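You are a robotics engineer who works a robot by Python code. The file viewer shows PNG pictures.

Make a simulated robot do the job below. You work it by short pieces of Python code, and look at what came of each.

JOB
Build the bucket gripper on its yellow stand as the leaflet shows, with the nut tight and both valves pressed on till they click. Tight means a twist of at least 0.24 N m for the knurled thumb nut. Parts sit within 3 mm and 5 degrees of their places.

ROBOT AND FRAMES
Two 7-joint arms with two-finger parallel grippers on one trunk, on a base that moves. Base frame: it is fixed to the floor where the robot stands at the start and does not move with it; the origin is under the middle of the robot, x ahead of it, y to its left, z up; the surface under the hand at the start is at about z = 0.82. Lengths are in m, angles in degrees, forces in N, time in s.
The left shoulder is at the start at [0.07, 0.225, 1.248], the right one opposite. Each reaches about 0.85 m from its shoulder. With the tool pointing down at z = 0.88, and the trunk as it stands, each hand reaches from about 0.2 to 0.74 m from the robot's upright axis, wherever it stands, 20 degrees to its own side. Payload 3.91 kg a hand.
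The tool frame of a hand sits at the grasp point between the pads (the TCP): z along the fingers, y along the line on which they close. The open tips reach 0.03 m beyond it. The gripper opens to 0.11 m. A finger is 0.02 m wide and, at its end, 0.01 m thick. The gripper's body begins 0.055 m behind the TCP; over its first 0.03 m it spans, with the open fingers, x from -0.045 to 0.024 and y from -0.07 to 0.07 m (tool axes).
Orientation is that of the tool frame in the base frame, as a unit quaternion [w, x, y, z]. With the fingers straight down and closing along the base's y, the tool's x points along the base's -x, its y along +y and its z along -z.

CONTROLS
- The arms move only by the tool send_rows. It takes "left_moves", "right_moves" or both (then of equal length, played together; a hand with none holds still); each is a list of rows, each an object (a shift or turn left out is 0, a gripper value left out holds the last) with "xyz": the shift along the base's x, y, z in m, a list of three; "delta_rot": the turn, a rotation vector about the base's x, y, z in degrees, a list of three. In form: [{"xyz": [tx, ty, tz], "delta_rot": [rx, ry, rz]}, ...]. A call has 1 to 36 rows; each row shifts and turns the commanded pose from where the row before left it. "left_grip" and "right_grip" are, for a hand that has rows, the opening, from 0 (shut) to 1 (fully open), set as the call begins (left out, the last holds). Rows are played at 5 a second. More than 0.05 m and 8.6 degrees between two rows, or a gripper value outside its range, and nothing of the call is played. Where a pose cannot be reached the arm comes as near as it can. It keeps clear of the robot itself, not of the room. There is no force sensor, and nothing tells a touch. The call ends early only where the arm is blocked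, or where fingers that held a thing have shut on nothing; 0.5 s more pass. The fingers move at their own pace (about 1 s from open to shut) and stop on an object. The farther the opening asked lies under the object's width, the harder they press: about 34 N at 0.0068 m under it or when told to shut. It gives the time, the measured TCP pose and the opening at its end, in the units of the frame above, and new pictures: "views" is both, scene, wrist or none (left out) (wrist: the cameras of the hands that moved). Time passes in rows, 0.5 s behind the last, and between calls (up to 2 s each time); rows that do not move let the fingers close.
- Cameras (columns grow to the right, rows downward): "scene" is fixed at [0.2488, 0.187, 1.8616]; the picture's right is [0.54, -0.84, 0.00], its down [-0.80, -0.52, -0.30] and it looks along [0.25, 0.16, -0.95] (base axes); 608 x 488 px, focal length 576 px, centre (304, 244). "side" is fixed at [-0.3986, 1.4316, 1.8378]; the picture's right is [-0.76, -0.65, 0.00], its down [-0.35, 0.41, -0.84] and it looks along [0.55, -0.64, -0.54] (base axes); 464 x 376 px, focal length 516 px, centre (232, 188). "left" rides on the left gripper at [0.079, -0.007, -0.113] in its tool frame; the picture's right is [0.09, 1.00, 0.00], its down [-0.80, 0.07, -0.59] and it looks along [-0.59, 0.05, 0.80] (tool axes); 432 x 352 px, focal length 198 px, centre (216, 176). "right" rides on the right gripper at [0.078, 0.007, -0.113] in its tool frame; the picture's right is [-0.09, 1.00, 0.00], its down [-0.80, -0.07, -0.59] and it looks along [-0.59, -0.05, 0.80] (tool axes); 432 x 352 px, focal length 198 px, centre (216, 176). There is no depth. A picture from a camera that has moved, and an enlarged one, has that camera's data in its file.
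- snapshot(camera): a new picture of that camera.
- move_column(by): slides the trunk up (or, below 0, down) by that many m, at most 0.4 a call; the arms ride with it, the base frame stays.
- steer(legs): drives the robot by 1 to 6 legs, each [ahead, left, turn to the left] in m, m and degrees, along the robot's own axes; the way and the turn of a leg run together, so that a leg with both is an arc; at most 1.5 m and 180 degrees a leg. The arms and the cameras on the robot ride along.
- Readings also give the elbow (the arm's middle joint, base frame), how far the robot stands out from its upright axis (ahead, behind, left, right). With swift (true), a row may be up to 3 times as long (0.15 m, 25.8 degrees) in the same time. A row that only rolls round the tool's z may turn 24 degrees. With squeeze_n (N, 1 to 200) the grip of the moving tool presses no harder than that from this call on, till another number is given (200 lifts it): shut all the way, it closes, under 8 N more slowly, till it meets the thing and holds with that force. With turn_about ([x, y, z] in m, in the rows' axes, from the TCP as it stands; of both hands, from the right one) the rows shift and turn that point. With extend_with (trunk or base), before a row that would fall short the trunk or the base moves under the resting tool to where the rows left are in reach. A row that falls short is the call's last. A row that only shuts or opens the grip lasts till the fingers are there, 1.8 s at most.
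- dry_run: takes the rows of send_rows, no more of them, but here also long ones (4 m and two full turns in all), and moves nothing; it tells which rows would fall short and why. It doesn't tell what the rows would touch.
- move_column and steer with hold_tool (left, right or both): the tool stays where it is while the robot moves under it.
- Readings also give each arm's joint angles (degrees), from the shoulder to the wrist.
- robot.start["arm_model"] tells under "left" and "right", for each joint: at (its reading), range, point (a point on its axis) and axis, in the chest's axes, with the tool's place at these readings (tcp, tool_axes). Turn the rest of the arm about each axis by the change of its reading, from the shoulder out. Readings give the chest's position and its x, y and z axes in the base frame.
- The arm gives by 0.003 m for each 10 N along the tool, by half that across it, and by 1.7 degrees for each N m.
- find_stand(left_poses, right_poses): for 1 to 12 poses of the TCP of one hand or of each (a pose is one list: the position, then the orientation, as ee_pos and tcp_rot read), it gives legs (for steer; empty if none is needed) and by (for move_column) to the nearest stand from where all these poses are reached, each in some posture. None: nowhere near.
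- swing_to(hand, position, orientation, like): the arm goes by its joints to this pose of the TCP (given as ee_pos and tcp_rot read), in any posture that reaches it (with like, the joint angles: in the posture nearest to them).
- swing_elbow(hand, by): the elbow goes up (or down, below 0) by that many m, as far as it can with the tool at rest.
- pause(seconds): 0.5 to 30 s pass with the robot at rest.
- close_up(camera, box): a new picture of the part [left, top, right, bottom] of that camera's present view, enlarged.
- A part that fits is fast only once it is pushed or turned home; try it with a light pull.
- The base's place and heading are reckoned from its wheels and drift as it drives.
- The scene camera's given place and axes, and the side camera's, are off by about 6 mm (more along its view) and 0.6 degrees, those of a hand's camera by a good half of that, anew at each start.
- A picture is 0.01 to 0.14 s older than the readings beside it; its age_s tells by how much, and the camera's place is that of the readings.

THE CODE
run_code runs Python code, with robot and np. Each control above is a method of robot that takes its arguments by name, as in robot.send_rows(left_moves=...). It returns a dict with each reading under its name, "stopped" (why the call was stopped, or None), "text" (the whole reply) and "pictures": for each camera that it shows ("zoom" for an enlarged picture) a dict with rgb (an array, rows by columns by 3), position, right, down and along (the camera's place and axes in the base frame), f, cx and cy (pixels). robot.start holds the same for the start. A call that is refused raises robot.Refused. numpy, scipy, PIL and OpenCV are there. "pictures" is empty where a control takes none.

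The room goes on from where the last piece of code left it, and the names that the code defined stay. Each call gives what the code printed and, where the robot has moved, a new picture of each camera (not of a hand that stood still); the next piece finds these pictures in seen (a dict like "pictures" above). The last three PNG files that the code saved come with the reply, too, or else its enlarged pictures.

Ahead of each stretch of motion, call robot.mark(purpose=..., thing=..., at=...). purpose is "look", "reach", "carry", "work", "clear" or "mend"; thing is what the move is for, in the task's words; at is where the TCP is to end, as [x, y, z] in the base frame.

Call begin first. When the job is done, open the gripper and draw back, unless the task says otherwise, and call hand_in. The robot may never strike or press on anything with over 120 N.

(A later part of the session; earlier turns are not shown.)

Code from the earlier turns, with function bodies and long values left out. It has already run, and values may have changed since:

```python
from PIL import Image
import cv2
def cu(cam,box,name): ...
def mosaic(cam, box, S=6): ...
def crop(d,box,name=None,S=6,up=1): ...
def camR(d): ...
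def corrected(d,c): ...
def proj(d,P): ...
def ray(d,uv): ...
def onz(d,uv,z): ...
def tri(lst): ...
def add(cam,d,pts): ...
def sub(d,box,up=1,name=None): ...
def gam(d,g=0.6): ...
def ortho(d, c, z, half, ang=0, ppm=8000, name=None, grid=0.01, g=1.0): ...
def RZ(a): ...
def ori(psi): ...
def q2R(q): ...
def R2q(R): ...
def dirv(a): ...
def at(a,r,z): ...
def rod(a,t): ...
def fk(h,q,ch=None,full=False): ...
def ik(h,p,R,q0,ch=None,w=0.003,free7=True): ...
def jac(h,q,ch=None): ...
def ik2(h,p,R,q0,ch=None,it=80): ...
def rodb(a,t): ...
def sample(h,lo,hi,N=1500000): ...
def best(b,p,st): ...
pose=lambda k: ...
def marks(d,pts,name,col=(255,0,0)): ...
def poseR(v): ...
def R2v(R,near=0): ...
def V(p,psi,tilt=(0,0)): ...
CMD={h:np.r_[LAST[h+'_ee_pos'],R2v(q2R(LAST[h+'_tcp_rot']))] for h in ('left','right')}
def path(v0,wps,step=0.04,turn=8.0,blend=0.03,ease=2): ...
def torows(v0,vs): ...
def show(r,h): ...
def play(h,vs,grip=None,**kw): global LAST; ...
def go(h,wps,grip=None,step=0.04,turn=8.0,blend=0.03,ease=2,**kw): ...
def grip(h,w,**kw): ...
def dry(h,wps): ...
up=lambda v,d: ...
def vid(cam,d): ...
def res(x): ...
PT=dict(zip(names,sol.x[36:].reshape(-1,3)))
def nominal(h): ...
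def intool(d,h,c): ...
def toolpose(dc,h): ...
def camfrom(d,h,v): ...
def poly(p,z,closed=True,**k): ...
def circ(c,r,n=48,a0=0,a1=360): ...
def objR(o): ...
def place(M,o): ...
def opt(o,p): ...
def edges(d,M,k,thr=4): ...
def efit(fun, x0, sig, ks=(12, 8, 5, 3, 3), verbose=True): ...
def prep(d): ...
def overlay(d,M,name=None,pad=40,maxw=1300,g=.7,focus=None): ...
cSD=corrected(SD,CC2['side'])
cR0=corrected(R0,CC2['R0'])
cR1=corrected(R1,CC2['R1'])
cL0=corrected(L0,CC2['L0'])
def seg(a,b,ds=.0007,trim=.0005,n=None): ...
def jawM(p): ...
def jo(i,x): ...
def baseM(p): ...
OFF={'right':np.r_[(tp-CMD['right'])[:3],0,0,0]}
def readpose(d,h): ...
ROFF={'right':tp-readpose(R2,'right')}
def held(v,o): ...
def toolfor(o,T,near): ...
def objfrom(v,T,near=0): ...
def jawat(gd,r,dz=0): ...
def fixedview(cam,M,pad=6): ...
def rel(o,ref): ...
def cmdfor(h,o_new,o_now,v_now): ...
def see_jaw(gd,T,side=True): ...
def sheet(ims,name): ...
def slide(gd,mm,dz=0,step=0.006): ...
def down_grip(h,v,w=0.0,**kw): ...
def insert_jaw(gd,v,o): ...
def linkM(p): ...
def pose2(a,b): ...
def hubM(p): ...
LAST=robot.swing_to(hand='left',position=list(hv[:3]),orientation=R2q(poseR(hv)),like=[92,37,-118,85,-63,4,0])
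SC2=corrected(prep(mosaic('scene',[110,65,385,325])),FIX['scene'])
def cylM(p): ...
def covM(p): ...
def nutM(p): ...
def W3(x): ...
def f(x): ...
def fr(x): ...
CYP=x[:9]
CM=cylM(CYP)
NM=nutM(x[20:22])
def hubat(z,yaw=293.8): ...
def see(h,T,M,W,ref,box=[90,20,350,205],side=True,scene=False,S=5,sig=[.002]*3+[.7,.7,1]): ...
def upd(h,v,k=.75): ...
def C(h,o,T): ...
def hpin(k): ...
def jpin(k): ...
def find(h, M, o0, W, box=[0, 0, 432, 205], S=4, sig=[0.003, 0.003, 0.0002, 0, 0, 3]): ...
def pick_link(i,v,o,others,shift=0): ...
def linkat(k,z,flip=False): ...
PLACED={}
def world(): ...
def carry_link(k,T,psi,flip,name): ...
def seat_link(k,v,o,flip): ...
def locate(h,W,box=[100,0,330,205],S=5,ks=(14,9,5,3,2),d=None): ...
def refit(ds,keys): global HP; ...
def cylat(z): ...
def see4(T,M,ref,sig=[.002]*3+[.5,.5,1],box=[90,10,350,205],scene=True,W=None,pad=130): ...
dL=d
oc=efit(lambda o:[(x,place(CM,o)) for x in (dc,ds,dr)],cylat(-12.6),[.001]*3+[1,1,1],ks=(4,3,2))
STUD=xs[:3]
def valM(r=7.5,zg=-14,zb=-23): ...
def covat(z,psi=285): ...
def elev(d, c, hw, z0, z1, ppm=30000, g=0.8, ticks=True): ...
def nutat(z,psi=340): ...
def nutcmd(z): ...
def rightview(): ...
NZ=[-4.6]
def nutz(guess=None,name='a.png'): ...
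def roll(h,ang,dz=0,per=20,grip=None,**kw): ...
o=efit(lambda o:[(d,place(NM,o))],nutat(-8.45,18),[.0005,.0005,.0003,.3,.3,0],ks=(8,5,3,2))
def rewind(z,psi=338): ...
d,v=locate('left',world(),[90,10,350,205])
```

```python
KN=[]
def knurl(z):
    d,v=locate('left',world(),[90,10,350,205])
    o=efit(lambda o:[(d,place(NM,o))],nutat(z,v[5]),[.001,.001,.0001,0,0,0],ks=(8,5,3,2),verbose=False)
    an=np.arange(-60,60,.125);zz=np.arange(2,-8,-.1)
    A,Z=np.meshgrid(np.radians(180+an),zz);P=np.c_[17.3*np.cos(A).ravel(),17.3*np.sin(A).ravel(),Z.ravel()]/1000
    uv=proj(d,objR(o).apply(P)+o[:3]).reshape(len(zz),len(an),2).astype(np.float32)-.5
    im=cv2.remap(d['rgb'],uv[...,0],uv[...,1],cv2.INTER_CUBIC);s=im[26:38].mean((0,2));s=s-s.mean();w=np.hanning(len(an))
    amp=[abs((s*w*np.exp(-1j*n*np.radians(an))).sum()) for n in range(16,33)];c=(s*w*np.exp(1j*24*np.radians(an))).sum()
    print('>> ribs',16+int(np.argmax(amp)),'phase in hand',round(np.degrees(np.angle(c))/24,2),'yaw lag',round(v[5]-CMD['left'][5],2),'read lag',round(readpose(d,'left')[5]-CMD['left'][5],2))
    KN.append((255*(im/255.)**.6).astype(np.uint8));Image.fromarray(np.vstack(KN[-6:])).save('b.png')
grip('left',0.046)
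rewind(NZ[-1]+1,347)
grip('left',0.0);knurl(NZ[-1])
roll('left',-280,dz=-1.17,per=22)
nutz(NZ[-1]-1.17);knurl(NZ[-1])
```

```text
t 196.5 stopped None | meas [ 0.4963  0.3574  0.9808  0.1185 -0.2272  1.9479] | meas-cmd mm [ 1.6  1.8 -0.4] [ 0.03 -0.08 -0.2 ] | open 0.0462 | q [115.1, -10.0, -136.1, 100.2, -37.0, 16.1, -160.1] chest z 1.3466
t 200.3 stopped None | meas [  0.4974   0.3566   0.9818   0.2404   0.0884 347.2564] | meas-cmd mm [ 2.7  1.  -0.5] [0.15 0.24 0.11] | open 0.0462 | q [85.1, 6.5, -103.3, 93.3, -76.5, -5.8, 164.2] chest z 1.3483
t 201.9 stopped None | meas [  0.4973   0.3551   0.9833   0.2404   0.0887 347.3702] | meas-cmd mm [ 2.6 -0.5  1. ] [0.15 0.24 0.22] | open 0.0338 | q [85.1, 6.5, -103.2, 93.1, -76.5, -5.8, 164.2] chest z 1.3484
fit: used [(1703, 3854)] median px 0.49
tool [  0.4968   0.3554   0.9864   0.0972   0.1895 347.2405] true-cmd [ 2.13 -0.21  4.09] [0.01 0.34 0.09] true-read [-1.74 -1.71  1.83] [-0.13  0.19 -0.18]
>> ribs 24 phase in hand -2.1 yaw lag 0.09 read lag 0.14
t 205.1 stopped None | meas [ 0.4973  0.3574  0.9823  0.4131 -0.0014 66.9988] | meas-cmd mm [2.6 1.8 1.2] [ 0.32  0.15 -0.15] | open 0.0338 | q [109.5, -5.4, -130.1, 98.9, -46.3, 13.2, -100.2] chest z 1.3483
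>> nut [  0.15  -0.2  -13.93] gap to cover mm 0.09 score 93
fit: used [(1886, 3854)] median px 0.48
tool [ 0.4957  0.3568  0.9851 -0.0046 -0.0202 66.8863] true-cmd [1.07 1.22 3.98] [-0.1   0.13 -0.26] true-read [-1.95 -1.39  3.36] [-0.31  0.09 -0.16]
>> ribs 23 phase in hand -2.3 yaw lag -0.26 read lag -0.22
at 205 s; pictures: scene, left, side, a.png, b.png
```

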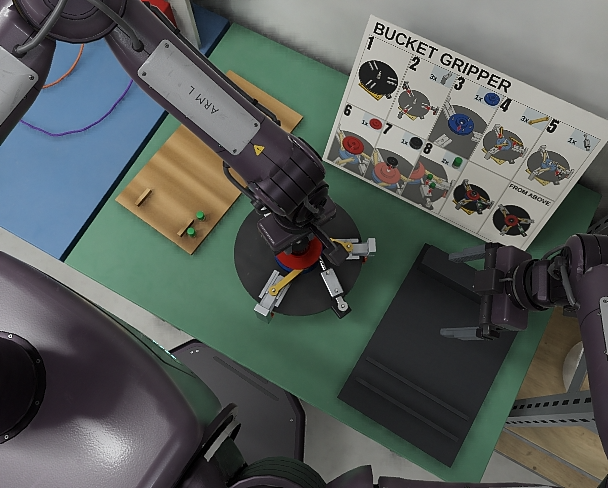

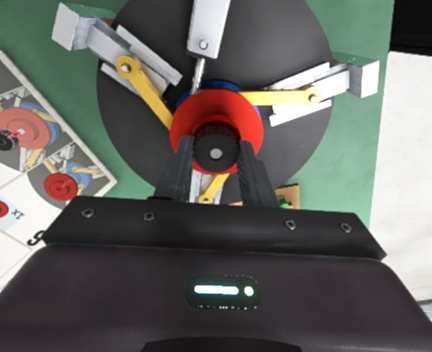

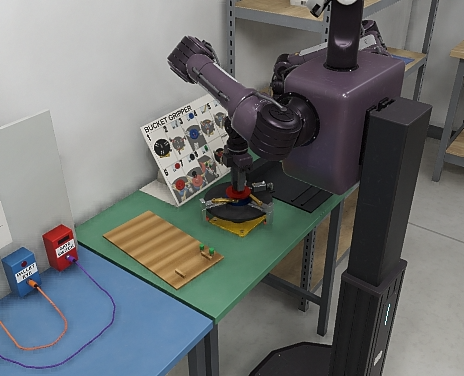

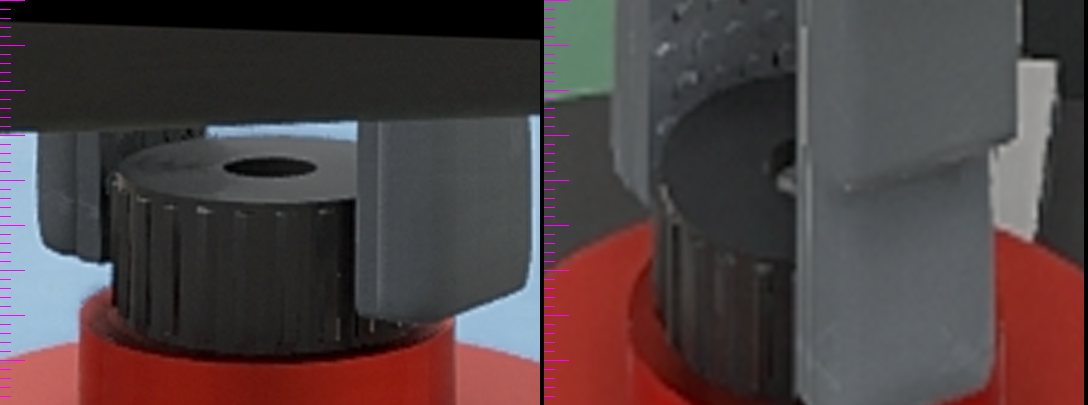

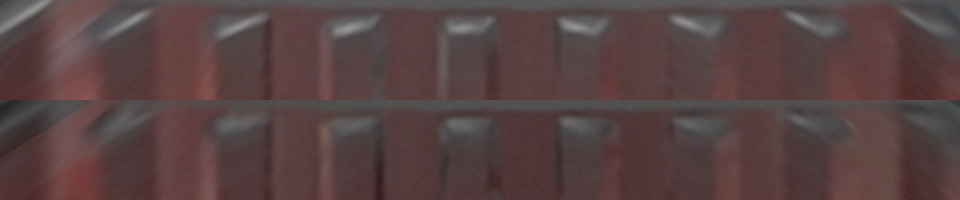

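```python
roll('left',-40,dz=-.15,per=8)
nutz();knurl(NZ[-1])
```

```text
t 206.8 stopped None | meas [ 0.4966  0.3573  0.9821  0.2765 -0.1692 27.0717] | meas-cmd mm [1.9 1.7 1.1] [ 0.18 -0.02 -0.08] | open 0.0338 | q [110.3, -6.1, -131.0, 99.0, -45.0, 13.7, -139.4] chest z 1.3481
>> nut [ -0.05  -0.16 -15.06] gap to cover mm -1.03 score 66
fit: used [(1500, 3854)] median px 0.49
tool [ 0.4964  0.3562  0.985   0.066   0.0326 27.0554] true-cmd [1.71 0.67 4.  ] [-0.03  0.18 -0.09] true-read [-0.42 -1.78  2.23] [-0.14  0.21 -0.03]
>> ribs 25 phase in hand -2.42 yaw lag -0.09 read lag -0.05
at 207 s; pictures: scene, left, side, a.png, b.png
```

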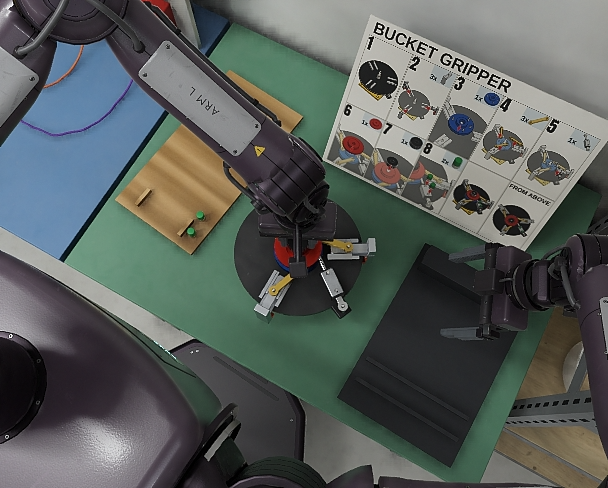

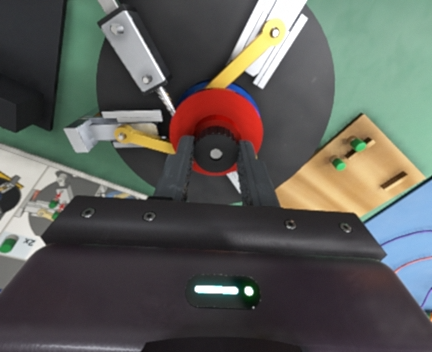

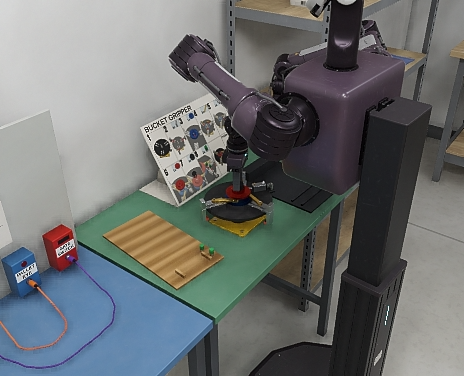

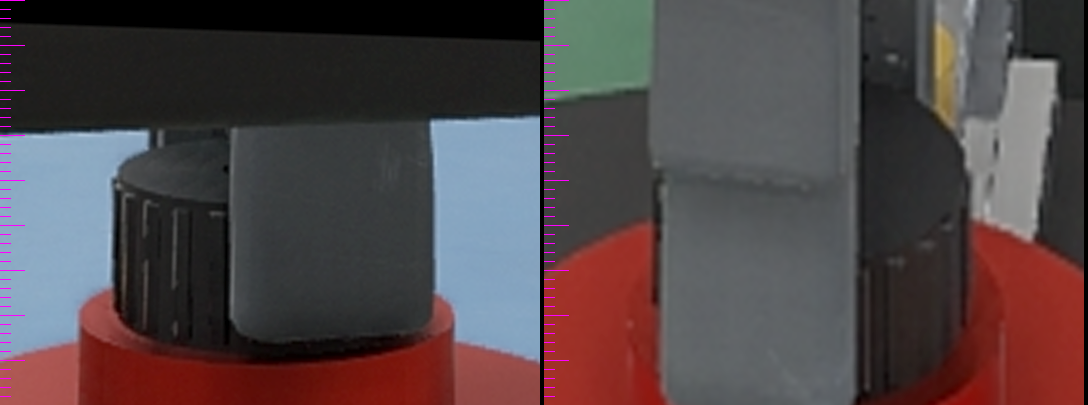

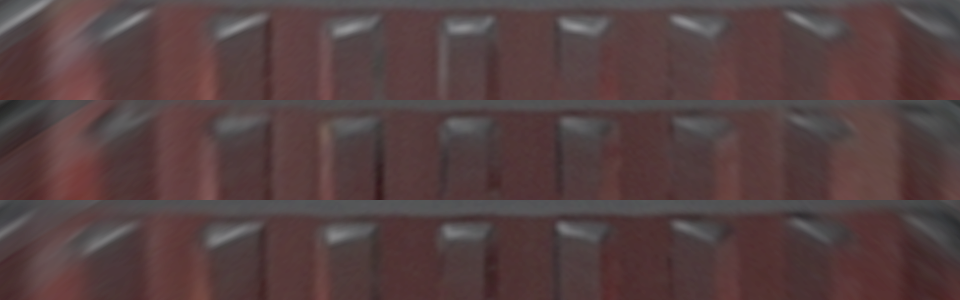

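```python
NZ[-1]=-14.1
roll('left',-25,dz=-.1,per=8)
knurl(-14.2)
```

```text
t 208.1 stopped None | meas [0.4975 0.3558 0.9815 0.2291 0.0041 2.0624] | meas-cmd mm [2.8 0.2 0.6] [ 0.14  0.15 -0.09] | open 0.0334 | q [113.7, -9.1, -134.7, 99.5, -39.5, 16.0, -161.3] chest z 1.3481
fit: used [(1736, 3854)] median px 0.52
tool [0.4964 0.3556 0.9849 0.2533 0.2241 1.9556] true-cmd [1.74 0.04 4.02] [ 0.16  0.37 -0.19] true-read [-0.39  0.03  1.96] [-0.01  0.22 -0.18]
>> ribs 24 phase in hand -4.42 yaw lag -0.19 read lag -0.15
at 208 s; pictures: scene, left, side, b.png
```

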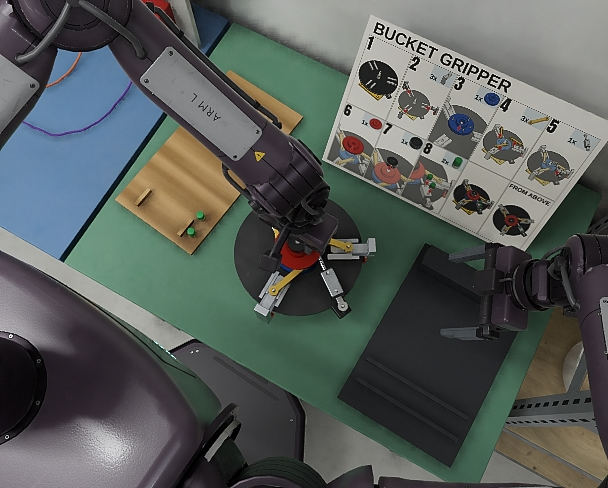

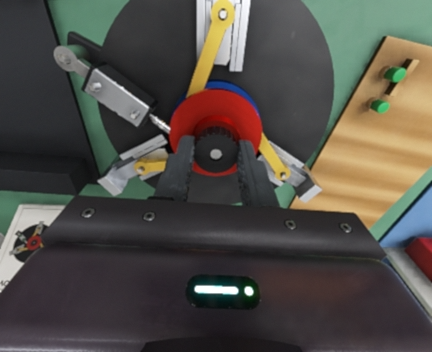

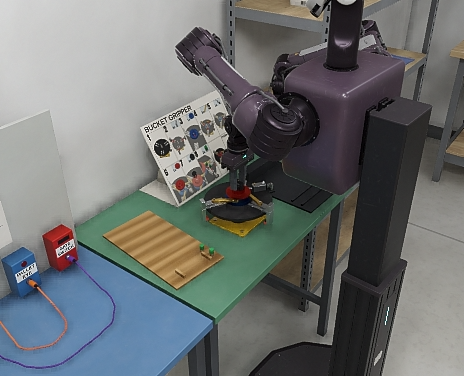

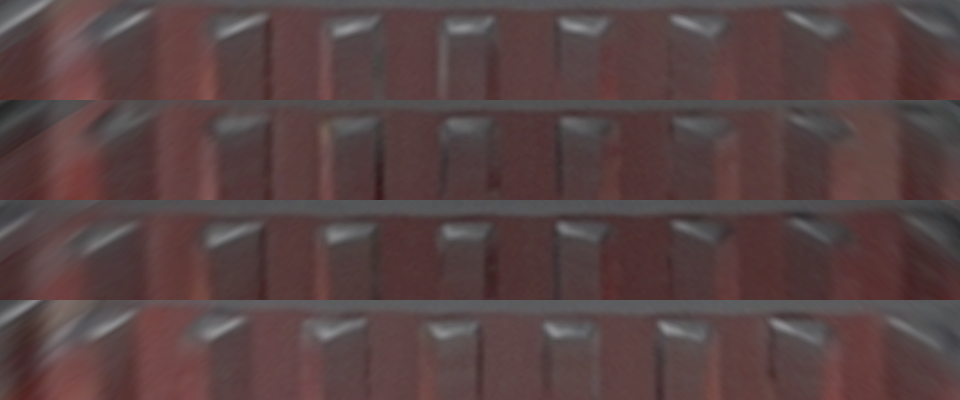

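```python
c=CMD['left'].copy()
play('left',[c+np.r_[0,0,0,0,0,a] for a in (0,0,0,-2,-4.5,-7)],grip=0.0,squeeze_n=200)
knurl(-14.2)
```

```text
t 209.5 stopped None | meas [ 0.4971  0.3557  0.9815  0.2291 -0.0087 -4.3567] | meas-cmd mm [2.4 0.1 0.6] [0.14 0.14 0.49] | open 0.0333 | q [114.5, -9.8, -135.6, 99.7, -37.9, 16.4, -166.7] chest z 1.3482
fit: used [(1757, 3854)] median px 0.51
tool [ 0.496   0.3555  0.9849  0.204   0.1208 -4.2882] true-cmd [ 1.32 -0.03  4.04] [0.11 0.27 0.56] true-read [-1.32 -0.81  2.19] [-0.1   0.07 -0.05]
>> ribs 25 phase in hand -2.28 yaw lag 0.56 read lag 0.61
at 209 s; pictures: scene, left, side, b.png
```

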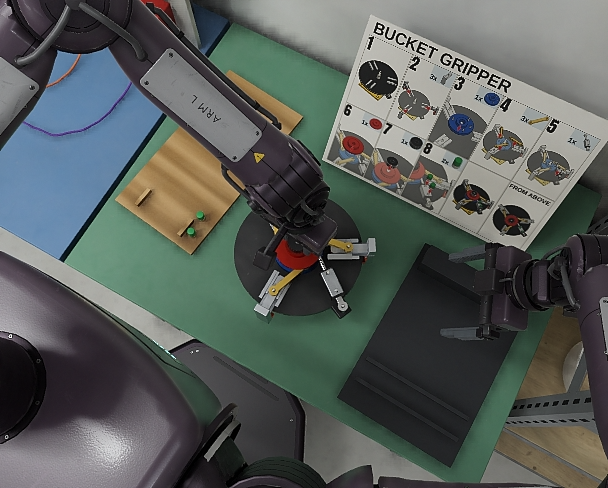

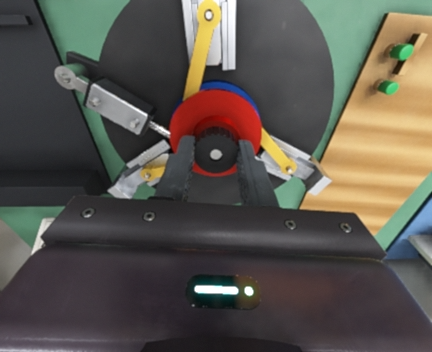

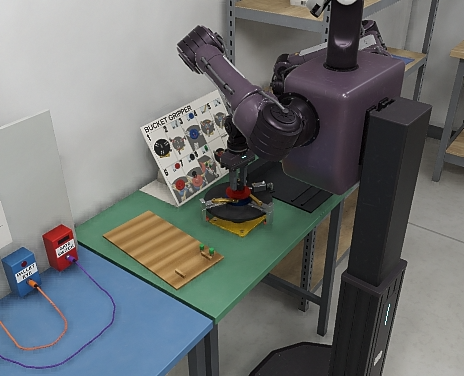

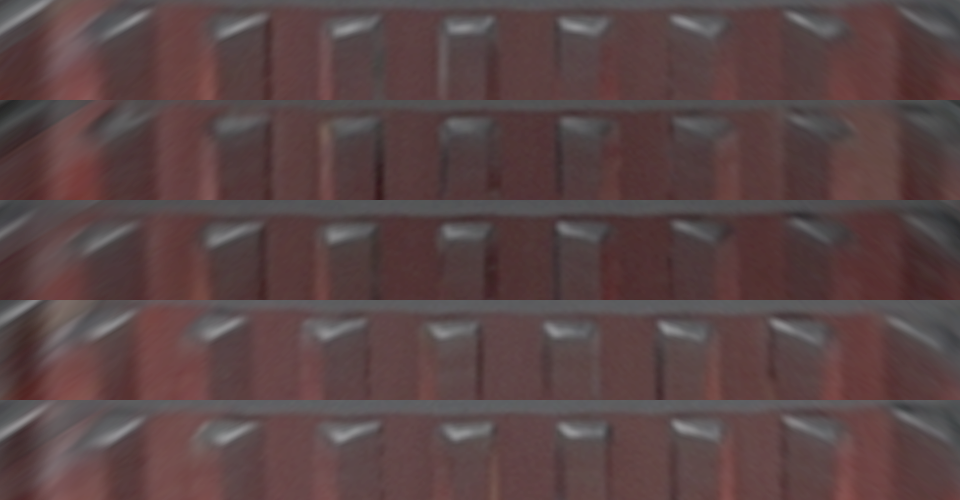

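```python
grip('left',0.046)
OFF['left'][:3]=[.0014,.0002,.004]
rewind(-14.2+.7,115)
grip('left',0.0);KN=[];knurl(-14.2);nutz(-14.2)
roll('left',-10,per=4);knurl(-14.2)
```

```text
t 210.6 stopped None | meas [ 0.4971  0.3555  0.9813  0.229  -0.0096 -4.8148] | meas-cmd mm [ 2.4 -0.1  0.4] [0.14 0.14 0.04] | open 0.0456 | q [114.6, -9.9, -135.7, 99.7, -37.8, 16.5, -167.2] chest z 1.3483
t 212.4 stopped None | meas [  0.4977   0.3584   0.981    0.1226   0.1936 115.3212] | meas-cmd mm [3.7 3.  0.4] [0.03 0.34 0.17] | open 0.0456 | q [97.4, 2.1, -117.1, 96.1, -62.6, 4.5, -61.0] chest z 1.3483
t 213.5 stopped None | meas [  0.4958   0.3558   0.9812   0.0615   0.0966 115.0664] | meas-cmd mm [1.8 0.4 0.6] [-0.03  0.24 -0.08] | open 0.0331 | q [97.4, 2.2, -117.1, 96.2, -62.4, 4.4, -61.1] chest z 1.3483
fit: used [(1861, 3854)] median px 0.5
tool [  0.4957   0.3547   0.9846  -0.2701  -0.0786 115.1337] true-cmd [ 1.71 -0.68  4.03] [-0.36  0.07 -0.02] true-read [-1.2  -1.69  1.97] [-0.34 -0.01 -0.14]
>> ribs 23 phase in hand -1.38 yaw lag -0.02 read lag 0.03
>> nut [  0.85  -0.75 -14.78] gap to cover mm -0.75 score 134
t 214.5 stopped None | meas [  0.4956   0.3557   0.9816  -0.0918   0.0686 106.4206] | meas-cmd mm [1.6 0.3 1. ] [-0.18  0.22  1.27] | open 0.0331 | q [98.6, 1.7, -118.3, 96.6, -61.2, 5.2, -69.3] chest z 1.3482
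fit: used [(1768, 3854)] median px 0.5
tool [  0.4953   0.3553   0.9847  -0.2819  -0.0056 106.521 ] true-cmd [ 1.36 -0.1   4.08] [-0.37  0.14  1.37] true-read [-0.94 -1.13  1.81] [-0.4   0.01  0.24]
>> ribs 24 phase in hand 0.76 yaw lag 1.37 read lag 1.42
at 215 s; pictures: scene, left, side, a.png, b.png
```

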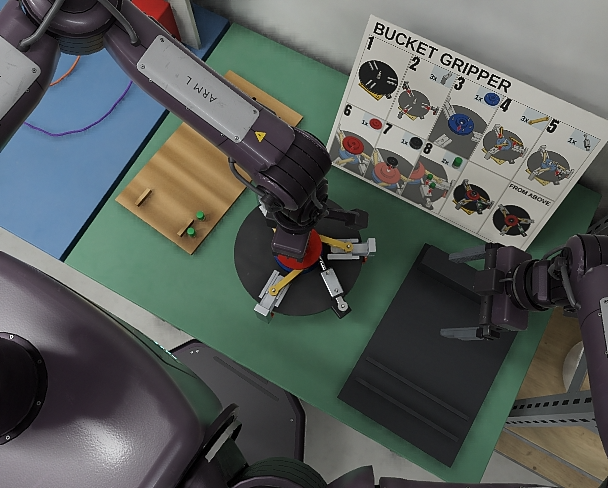

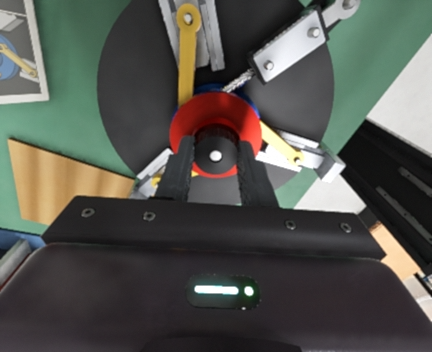

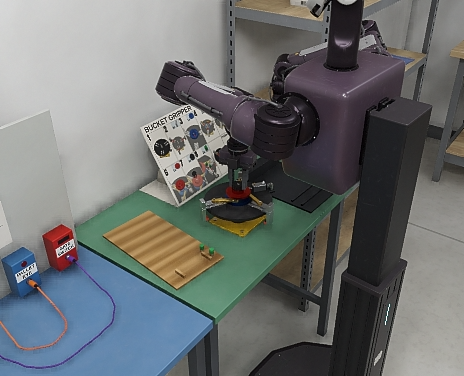

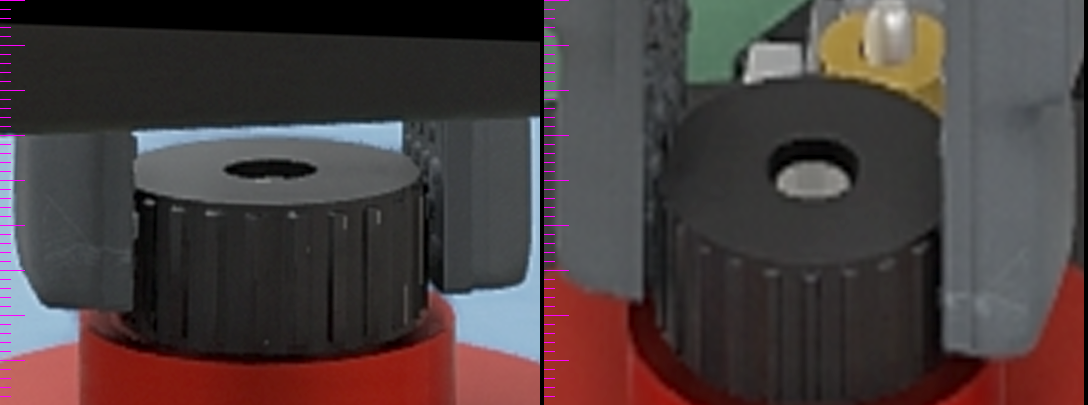

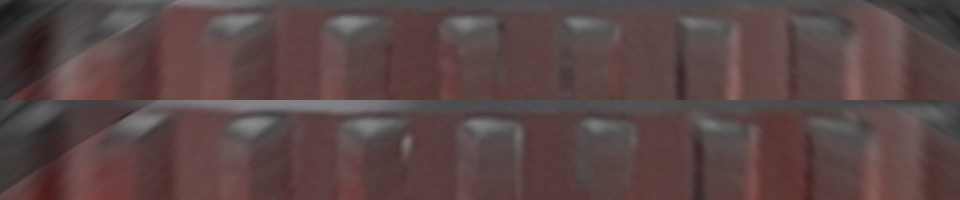

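```python
robot.mark(purpose='clear',thing='thumb nut',at=list(CMD['left'][:3]+[0,0,.04]))
grip('left',0.044);PLACED['nut']=(NM,nutat(-14.2,0))
OFF['left']=np.r_[.0012,-.0003,.0026,0,.1,-.1]
def valM(r=7.0,zt=-.4,rt=6.1,zg=-14,a=0):
    return np.vstack([circ((0,0,zt),rt,40),circ((0,0,zg),r,30,a-70,a+70)])
VO=[V(PT[k],236) for k in('v1','v2')]
gv=V(VO[0][:3]+[0,0,.0172],236)
robot.mark(purpose='reach',thing='first valve',at=list(gv[:3]))
hv=up(gv-OFF['left'],.024);a=CMD['left'].copy();a[2]=1.03;b=hv.copy();b[2]=1.0
go('left',[a,b,hv],blend=0.025,ease=3)
d,v=locate('left',world(),[0,0,432,205],S=5)
VW=np.vstack([place(valM(),o) for o in VO])
ds=fixedview('side',VW,14);dc=fixedview('scene',VW,14)
sheet([overlay(x,VW[::2],maxw=600,pad=p) for x,p in ((d,150),(ds,60),(dc,60))],'a.png')
```

```text
t 215.3 stopped None | meas [  0.4963   0.3563   0.9825   0.1607   0.0215 105.2054] | meas-cmd mm [2.3 0.9 1.9] [0.07 0.17 0.06] | open 0.0441 | q [98.7, 1.4, -118.4, 96.3, -61.2, 5.5, -70.3] chest z 1.3483
t 220.3 stopped None | meas [  0.4719   0.5627   0.8908   0.0476   0.1549 235.7945] | meas-cmd mm [ 2.4  3.7 -0.2] [ 0.05  0.25 -0.31] | open 0.0441 | q [81.9, 40.6, -119.6, 108.9, -58.2, -16.7, 31.3] chest z 1.3464
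numpy/_core/fromnumeric.py:3860: RuntimeWarning: Mean of empty slice.
  return _methods._mean(a, axis=axis, dtype=dtype,
numpy/_core/_methods.py:144: RuntimeWarning: invalid value encountered in scalar divide
  ret = ret.dtype.type(ret / rcount)
fit: used [(0, 3994)] median px nan
tool [  0.4721   0.5612   0.8927   0.0825   0.2081 235.8121] true-cmd [2.66 2.17 1.66] [ 0.08  0.31 -0.29] true-read [ 1.16 -0.49  1.33] [0. 0. 0.]
at 220 s; pictures: scene, left, side, a.png
```

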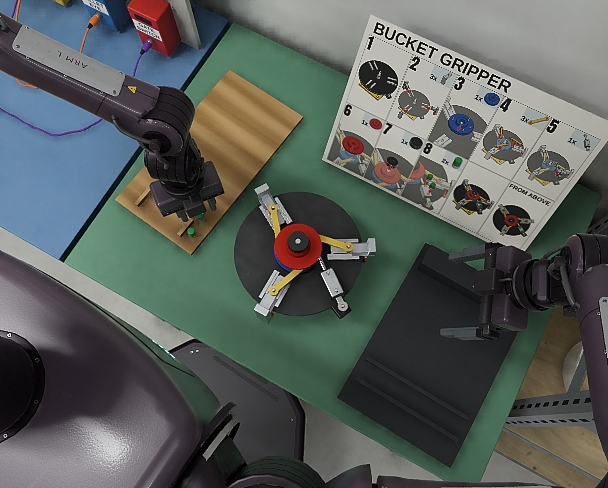

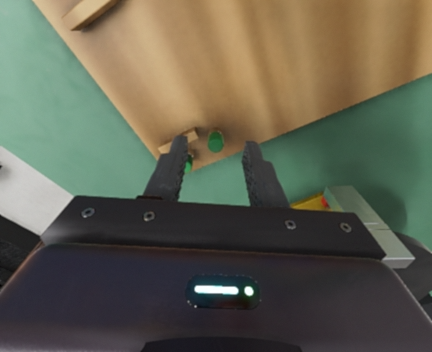

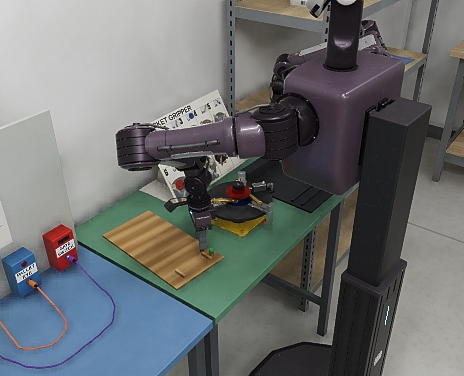

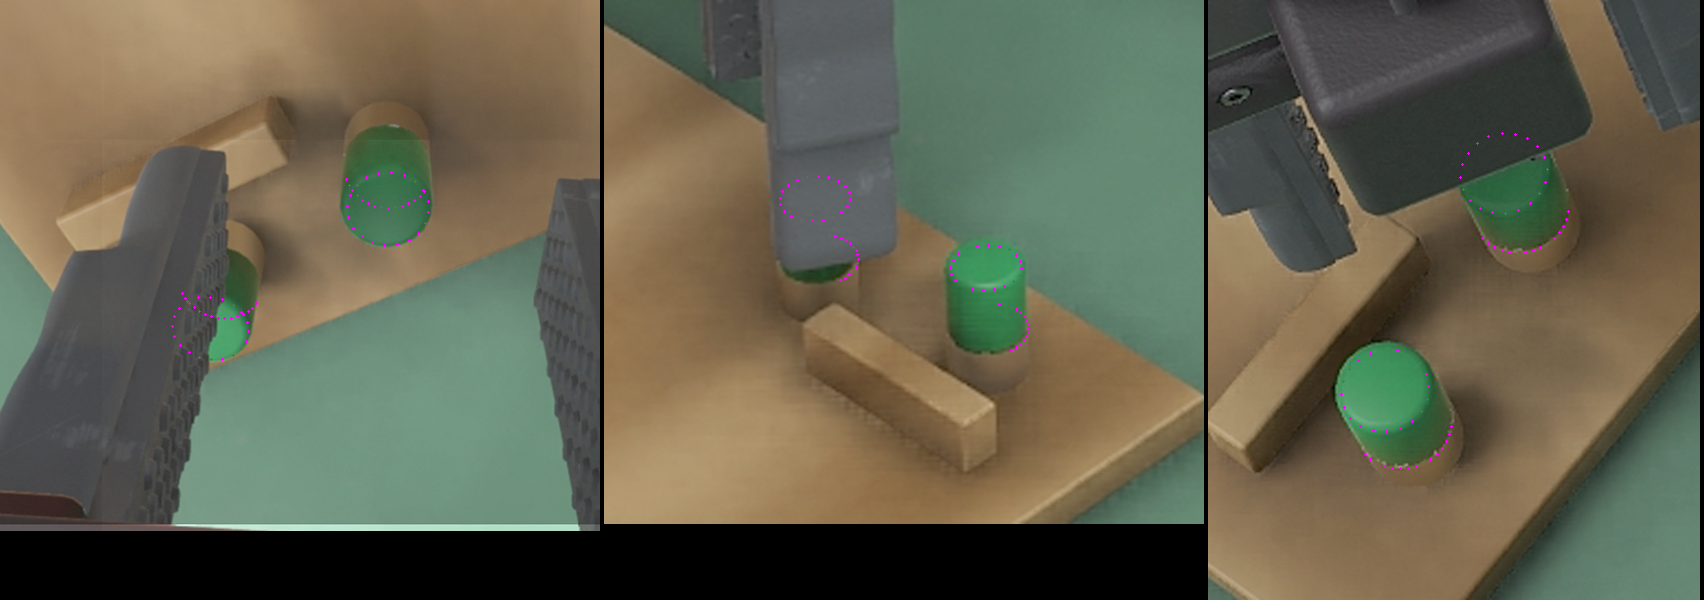

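```python
def valV(d,o,p=(7.0,-14.0),bottom=False):
    r,zg=p;u=objR(o).inv().apply(d['position']-o[:3]);a=np.degrees(np.arctan2(u[1],u[0]));el=np.arctan2(u[2],np.hypot(*u[:2]));f=1.4
    M=[circ((0,0,zg),r,30,a-70,a+70),circ((0,0,-f+f*np.cos(el)),r-f+f*np.sin(el),30,a+125,a+235)]
    for s in (90,-90): M.append(seg(dirv(a+s)*r/1000+[0,0,-.002],dirv(a+s)*r/1000+[0,0,-.0135],n=16))
    if bottom: M.append(circ((0,0,-23),r,20,a-60,a+60))
    return place(np.vstack(M),o)
x=efit(lambda x:[(c,np.vstack([valV(c,V(x[2:5],236),x[:2]),valV(c,V(x[5:8],236),x[:2])])) for c in (cSD,SC2,cR1,cL0,cR0,dL)],np.r_[7,-14,VO[0][:3],VO[1][:3]],[.5,1]+[.001]*6,ks=(4,3,2));print(x)
VP=x[:2];VO=[V(x[2:5],236),V(x[5:8],236)]
o=efit(lambda o:[(c,valV(c,o,VP)) for c in (ds,dc)],VO[1],[.002,.002,0,0,0,0],ks=(4,3,2));print('second valve now',rel(o,VO[1]))
rp=readpose(d,'left')+ROFF['left']
v=efit(lambda v:[(camfrom(d,'left',v),np.vstack([valV(d,o,VP) for o in VO]))],rp,[.002,.002,.0005,0,0,0],ks=(8,5,3,2));print(v,v-CMD['left'])
d=camfrom(d,'left',v)
sheet([ortho(c,(.44,.567),.8395,(.035,.025),0,9000,grid=.005) for c in (ds,SC2,d)],'a.png')
```

```text
fit: used [(184, 184), (183, 184), (184, 184), (184, 184), (178, 184), (184, 184)] median px 0.26
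[  6.8346 -14.7307   0.471    0.5586   0.8534   0.4355   0.5538   0.8534]
fit: used [(92, 92), (92, 92)] median px 0.25
second valve now [-0.01 -0.18  0.    0.    0.    0.  ]
fit: used [(132, 184)] median px 0.47
[  0.4723   0.5602   0.8918  -0.1304   0.3966 235.8579] [ 0.0028  0.0011  0.0008 -0.1304  0.4966 -0.2421]
at 220 s; pictures: a.png
```

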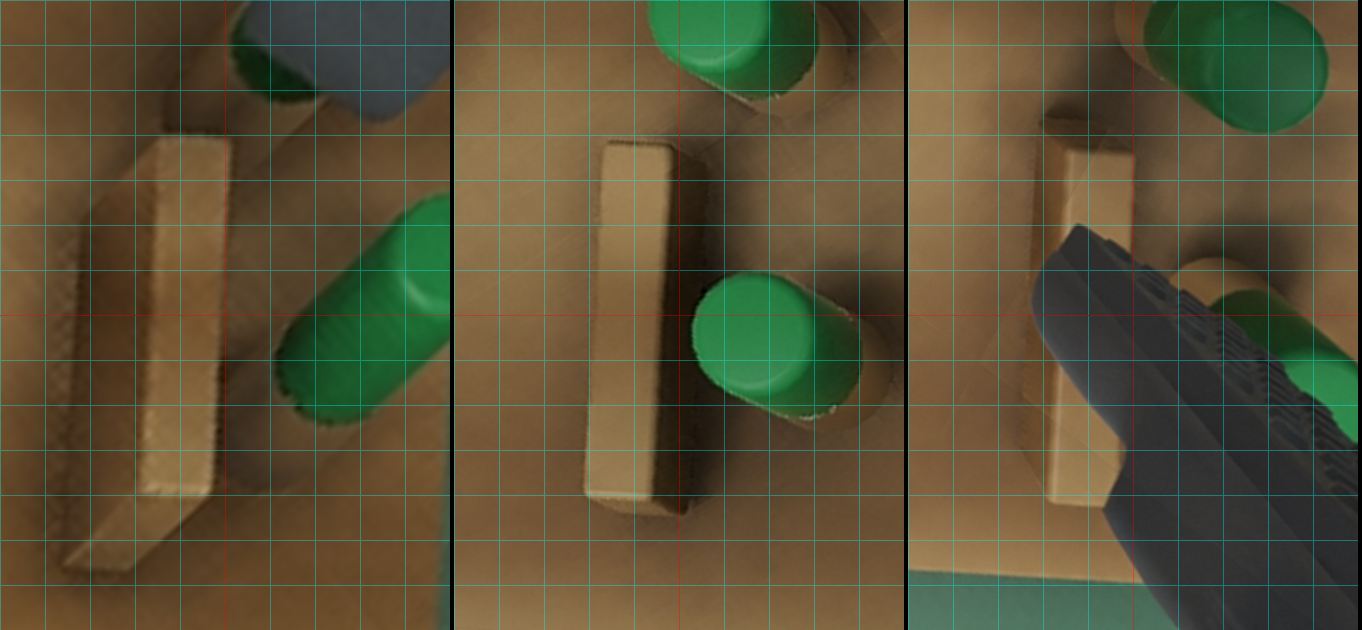

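```python
upd('left',v,.55);OFF['left'][2]=.0018
def pick_valve(i):
    g=V(VO[i][:3]+[0,0,.0192],CMD['left'][5]+OFF['left'][5])
    go('left',[g-OFF['left']],grip=0.028,step=.012,ease=1);grip('left',0.0)
    d=prep(mosaic('left',[180,115,252,185],6));v=readpose(d,'left')+ROFF['left'];v[:3]=(v[:3]+LAST['left_ee_pos']+ROFF['left'][:3])/2
    d=camfrom(d,'left',v);o=V(np.r_[v[:2],VO[i][2]],v[5])
    o=efit(lambda o:[(d,valV(d,o,VP))],o,[.002,.002,.0002,0,0,0],ks=(12,8,5,3,2));T=held(v,o);print(rel(o,VO[i]),'in tool',T[0])
    overlay(d,valV(d,o,VP),'a.png',maxw=600,pad=120);return T
T=pick_valve(0)
dc=fixedview('scene',place(CM,oc),8);ds=fixedview('side',place(CM,oc),8);dr=rightview()
oc=efit(lambda o:[(x,place(CM,o)) for x in (dc,ds,dr)],oc,[.001]*3+[1,1,1],ks=(4,3,2));PLACED['cyl']=(CM,oc);print('cyl',rel(oc,cylat(0)))
NIP=[opt(oc,(CYP[1],0,CYP[3])),opt(oc,(CYP[2],0,CYP[3]))];print(NIP)
```

```text
t 221.2 stopped None | meas [  0.4711   0.5608   0.8728  -0.0398  -0.4111 236.3067] | meas-cmd mm [2.1 2.7 2. ] [-0.11 -0.09  0.21] | open 0.0278 | q [79.3, 39.5, -120.2, 106.5, -55.7, -18.4, 30.3] chest z 1.3464
t 222.0 stopped None | meas [  0.4707   0.5603   0.8723   0.0071  -0.256  236.3067] | meas-cmd mm [1.7 2.2 1.5] [-0.06  0.06  0.21] | open 0.0124 | q [79.2, 39.3, -120.2, 106.4, -55.7, -18.4, 30.4] chest z 1.3464
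fit: used [(81, 92)] median px 0.49
[0.06 0.3  0.08 0.   0.   0.36] in tool [-0.0004 -0.0001  0.0206]
fit: used [(180, 260), (175, 260), (201, 260)] median px 0.29
cyl [  0.37  -0.21 -12.38   0.03  -0.04   0.24]
[array([0.4645, 0.2616, 0.942 ]), array([0.4819, 0.2883, 0.942 ])]
at 222 s; pictures: scene, left, side, a.png
```

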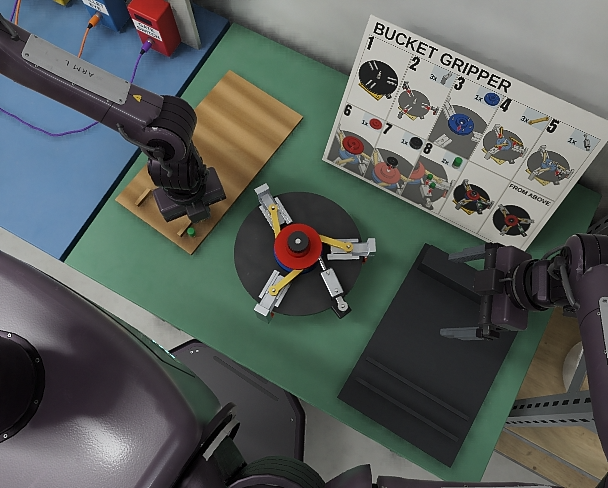

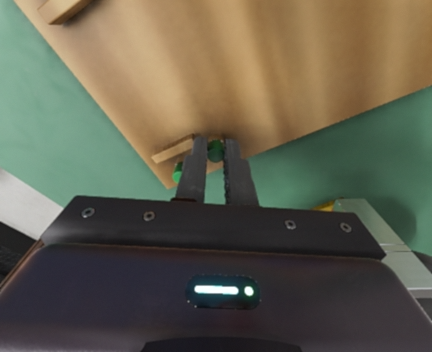

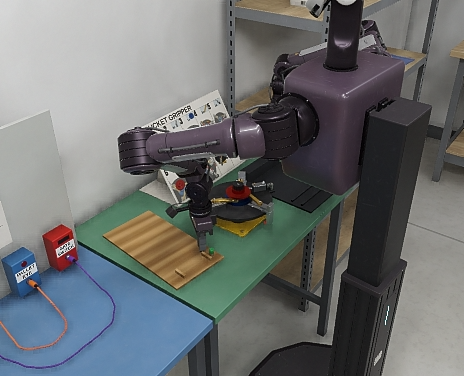

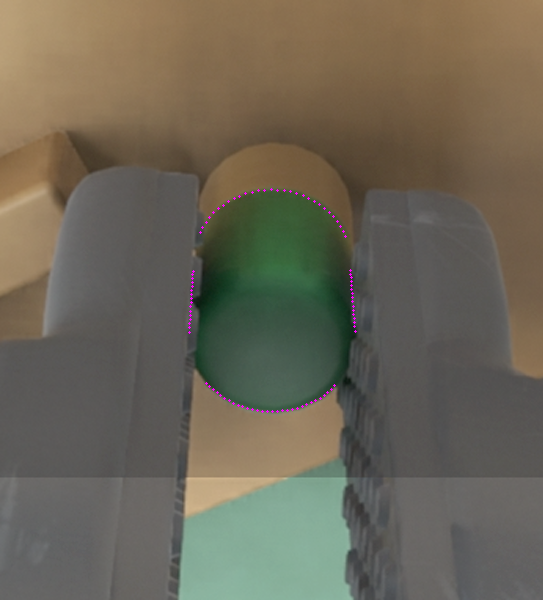

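```python
def valat(k,z): return V(NIP[k]+[0,0,.024+z/1000],236)
def valV(d,o,p=None,bottom=False):
    r,zg=VP;u=objR(o).inv().apply(d['position']-o[:3]);a=np.degrees(np.arctan2(u[1],u[0]));el=np.arctan2(u[2],np.hypot(*u[:2]));f=1.4
    M=[circ((0,0,zg),r,30,a-70,a+70),circ((0,0,-f+f*np.cos(el)),r-f+f*np.sin(el),30,a+125,a+235)]
    for s in (90,-90): M.append(seg(dirv(a+s)*r/1000+[0,0,-.002 if not bottom else -.011],dirv(a+s)*r/1000+[0,0,-.0135 if not bottom else -.0235],n=16))
    if bottom: M.append(circ((0,0,-24),r,24,a-60,a+60))
    return place(np.vstack(M),o)
def seev(k,T,guess=None):
    d,v=locate('left',world(),[90,10,350,205]);ref=valat(k,0);o=objfrom(v,T,236) if guess is None else guess
    dr=rightview();ds=fixedview('side',valV(d,o,bottom=True),10);vs=[d,dr,ds]
    o=efit(lambda o:[(x,valV(x,o,bottom=True)) for x in vs],o,[.001]*3+[1,1,0],ks=(6,4,3,2))
    ob=o.copy();ob[:3]=opt(o,(0,0,-24))+[0,0,.024];e=rel(ob,ref)
    print('>> valve foot vs port tip',e,'in tool',held(v,o)[0])
    sheet([overlay(d,valV(d,o,bottom=True)[::2],maxw=450,pad=90)]+[elev(x,NIP[k],.022,.925,.975,ppm=9000) for x in (dr,ds)],'a.png')
    return v,o,e
def carry_valve(k,T,name):
    robot.mark(purpose='carry',thing=name,at=list(toolfor(valat(k,-7.8),T,236)[:3]))
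    tgt=C('left',valat(k,5.5),T);a=CMD['left'].copy();a[2]=1.04;b=tgt.copy();b[2]=1.04
    go('left',[a,b,tgt],blend=0.04,ease=3)
    return seev(k,T)
OFFW=OFF['left'].copy();OFF['left']=np.r_[.0012,.0003,.0038,0,.15,-.15]
v,o,e=carry_valve(0,T,'first valve')
```

```text
t 225.7 stopped None | meas [  0.4646   0.2622   0.988    0.0071  -0.256  236.3067] | meas-cmd mm [ 1.1  0.7 -0.3] [-0.12  0.22  0.16] | open 0.0124 | q [94.1, -13.6, -112.2, 84.2, -67.3, 5.6, 64.8] chest z 1.349
fit: used [(1218, 3994)] median px 0.59
tool [  0.4659   0.2622   0.9915   0.0274  -0.407  236.1513] true-cmd [2.39 0.77 3.23] [-0.1   0.07  0.  ] true-read [0.42 0.87 2.01] [ 0.02 -0.08 -0.09]
fit: used [(102, 116), (82, 116), (51, 116)] median px 0.37
>> valve foot vs port tip [-1.2   0.99  5.19  0.76 -0.03  0.15] in tool [-0.0002 -0.0002  0.0203]
at 226 s; pictures: scene, left, side, a.png
```

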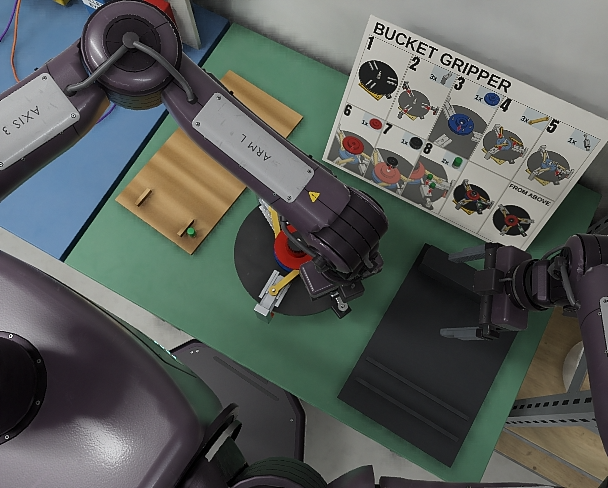

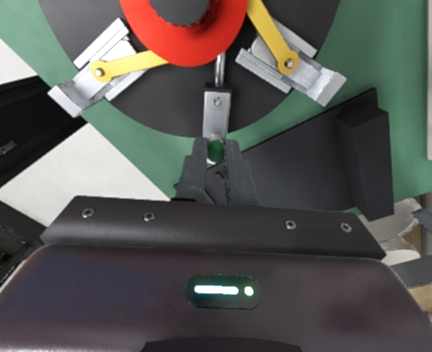

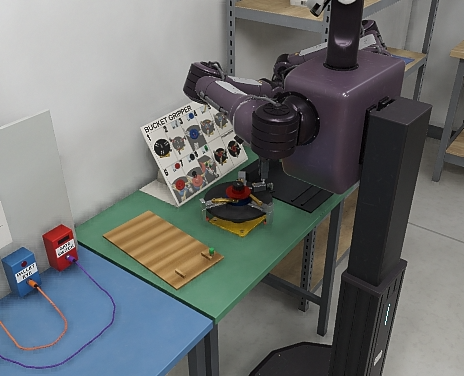

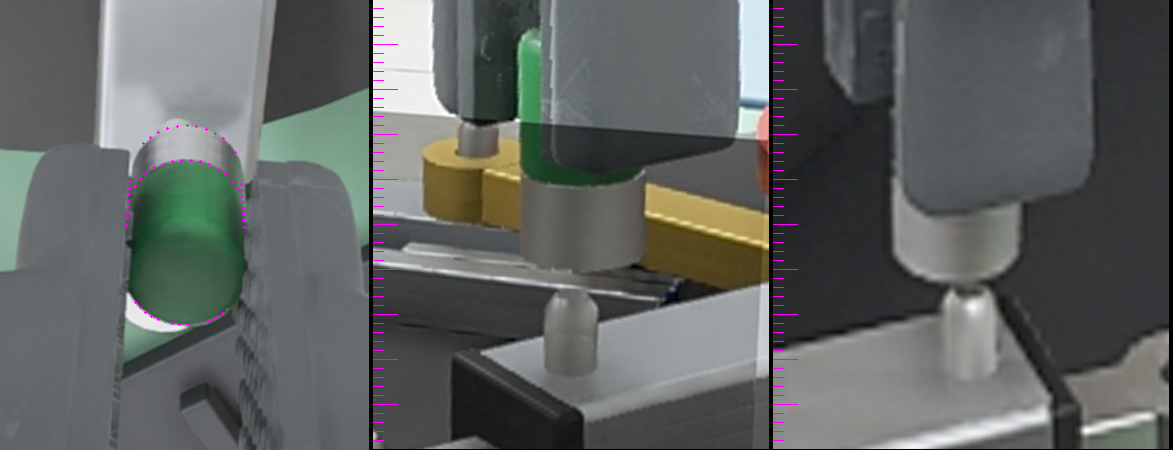

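```python
def start_valve(k,v,o,T0):
    oo=objfrom(v,T0,236);oo[:3]+=opt(o,(0,0,-24))-opt(oo,(0,0,-24));T=held(v,oo);upd('left',v,.8)
    go('left',[C('left',valat(k,2.5),T),C('left',valat(k,-3),T)],step=.004,blend=.002,ease=1)
    return (T,)+seev(k,T)
T,v,o,e=start_valve(0,v,o,T)
```

```text
t 226.7 stopped None | meas [  0.4657   0.2624   0.9819  -0.1949  -0.3641 236.3067] | meas-cmd mm [3.4 1.4 2. ] [-0.4   0.04  0.28] | open 0.0124 | q [93.2, -13.7, -112.8, 83.8, -66.8, 5.0, 64.6] chest z 1.3491
fit: used [(1189, 3994)] median px 0.6
tool [  0.4643   0.2619   0.9847  -0.0402  -0.4669 236.1713] true-cmd [2.05 0.92 4.78] [-0.25 -0.06  0.14] true-read [-1.38  0.06  2.78] [ 0.01 -0.15 -0.14]
fit: used [(105, 116), (77, 116), (48, 116)] median px 0.28
>> valve foot vs port tip [-0.15 -0.03 -1.51  0.68  0.16  0.17] in tool [-0.0002 -0.0001  0.0203]
at 227 s; pictures: scene, left, side, a.png
```

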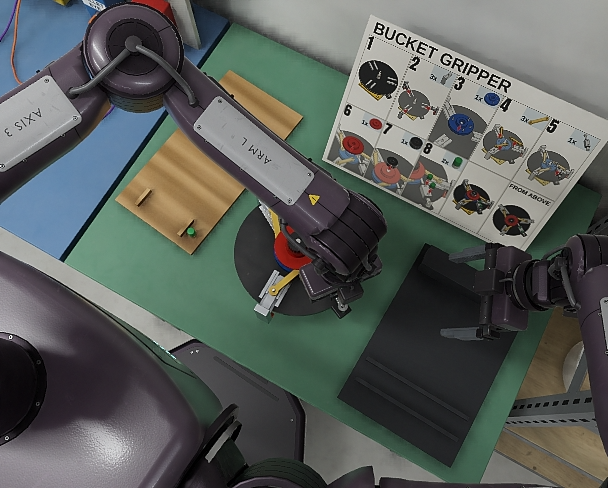

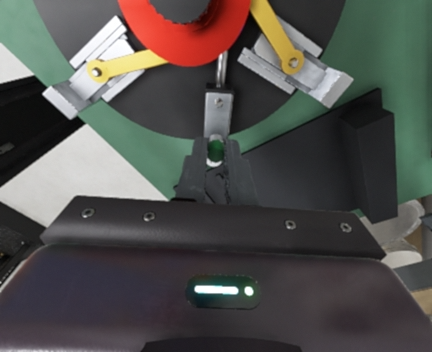

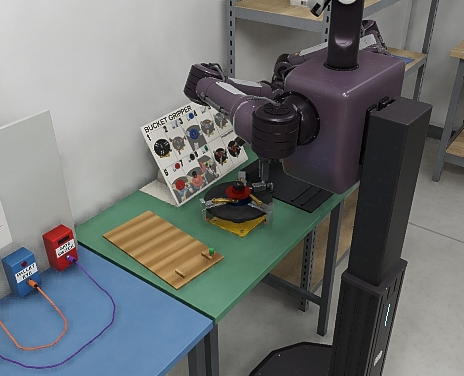

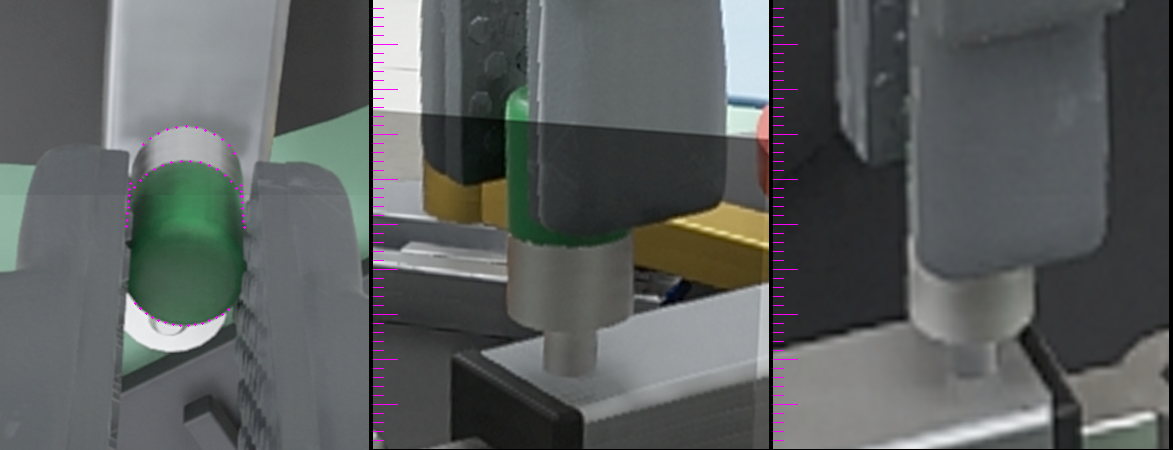

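```python
robot.mark(purpose='work',thing='first valve',at=list(toolfor(valat(0,-7.8),T,236)[:3]))
OFF['left'][2]=.004
go('left',[C('left',valat(0,-13),T)],step=.003,ease=1)
v,o,e=seev(0,T)
```

```text
t 227.9 stopped None | meas [  0.4642   0.2617   0.9754   0.0071  -0.256  236.3067] | meas-cmd mm [1.9 0.7 6.1] [-0.2   0.15  0.28] | open 0.0124 | q [92.4, -14.1, -113.4, 82.7, -66.3, 4.7, 64.1] chest z 1.349
fit: used [(1130, 3994)] median px 0.59
tool [  0.4645   0.2618   0.9783  -0.0919  -0.4255 236.2446] true-cmd [2.21 0.81 8.99] [-0.3  -0.02  0.22] true-read [0.08 0.22 1.11] [ 0.01 -0.03 -0.02]
fit: used [(102, 116), (73, 116), (46, 116)] median px 0.29
>> valve foot vs port tip [-0.01  0.13 -7.94  0.48 -0.2   0.24] in tool [-0.0002 -0.0001  0.0202]
at 228 s; pictures: scene, left, side, a.png
```

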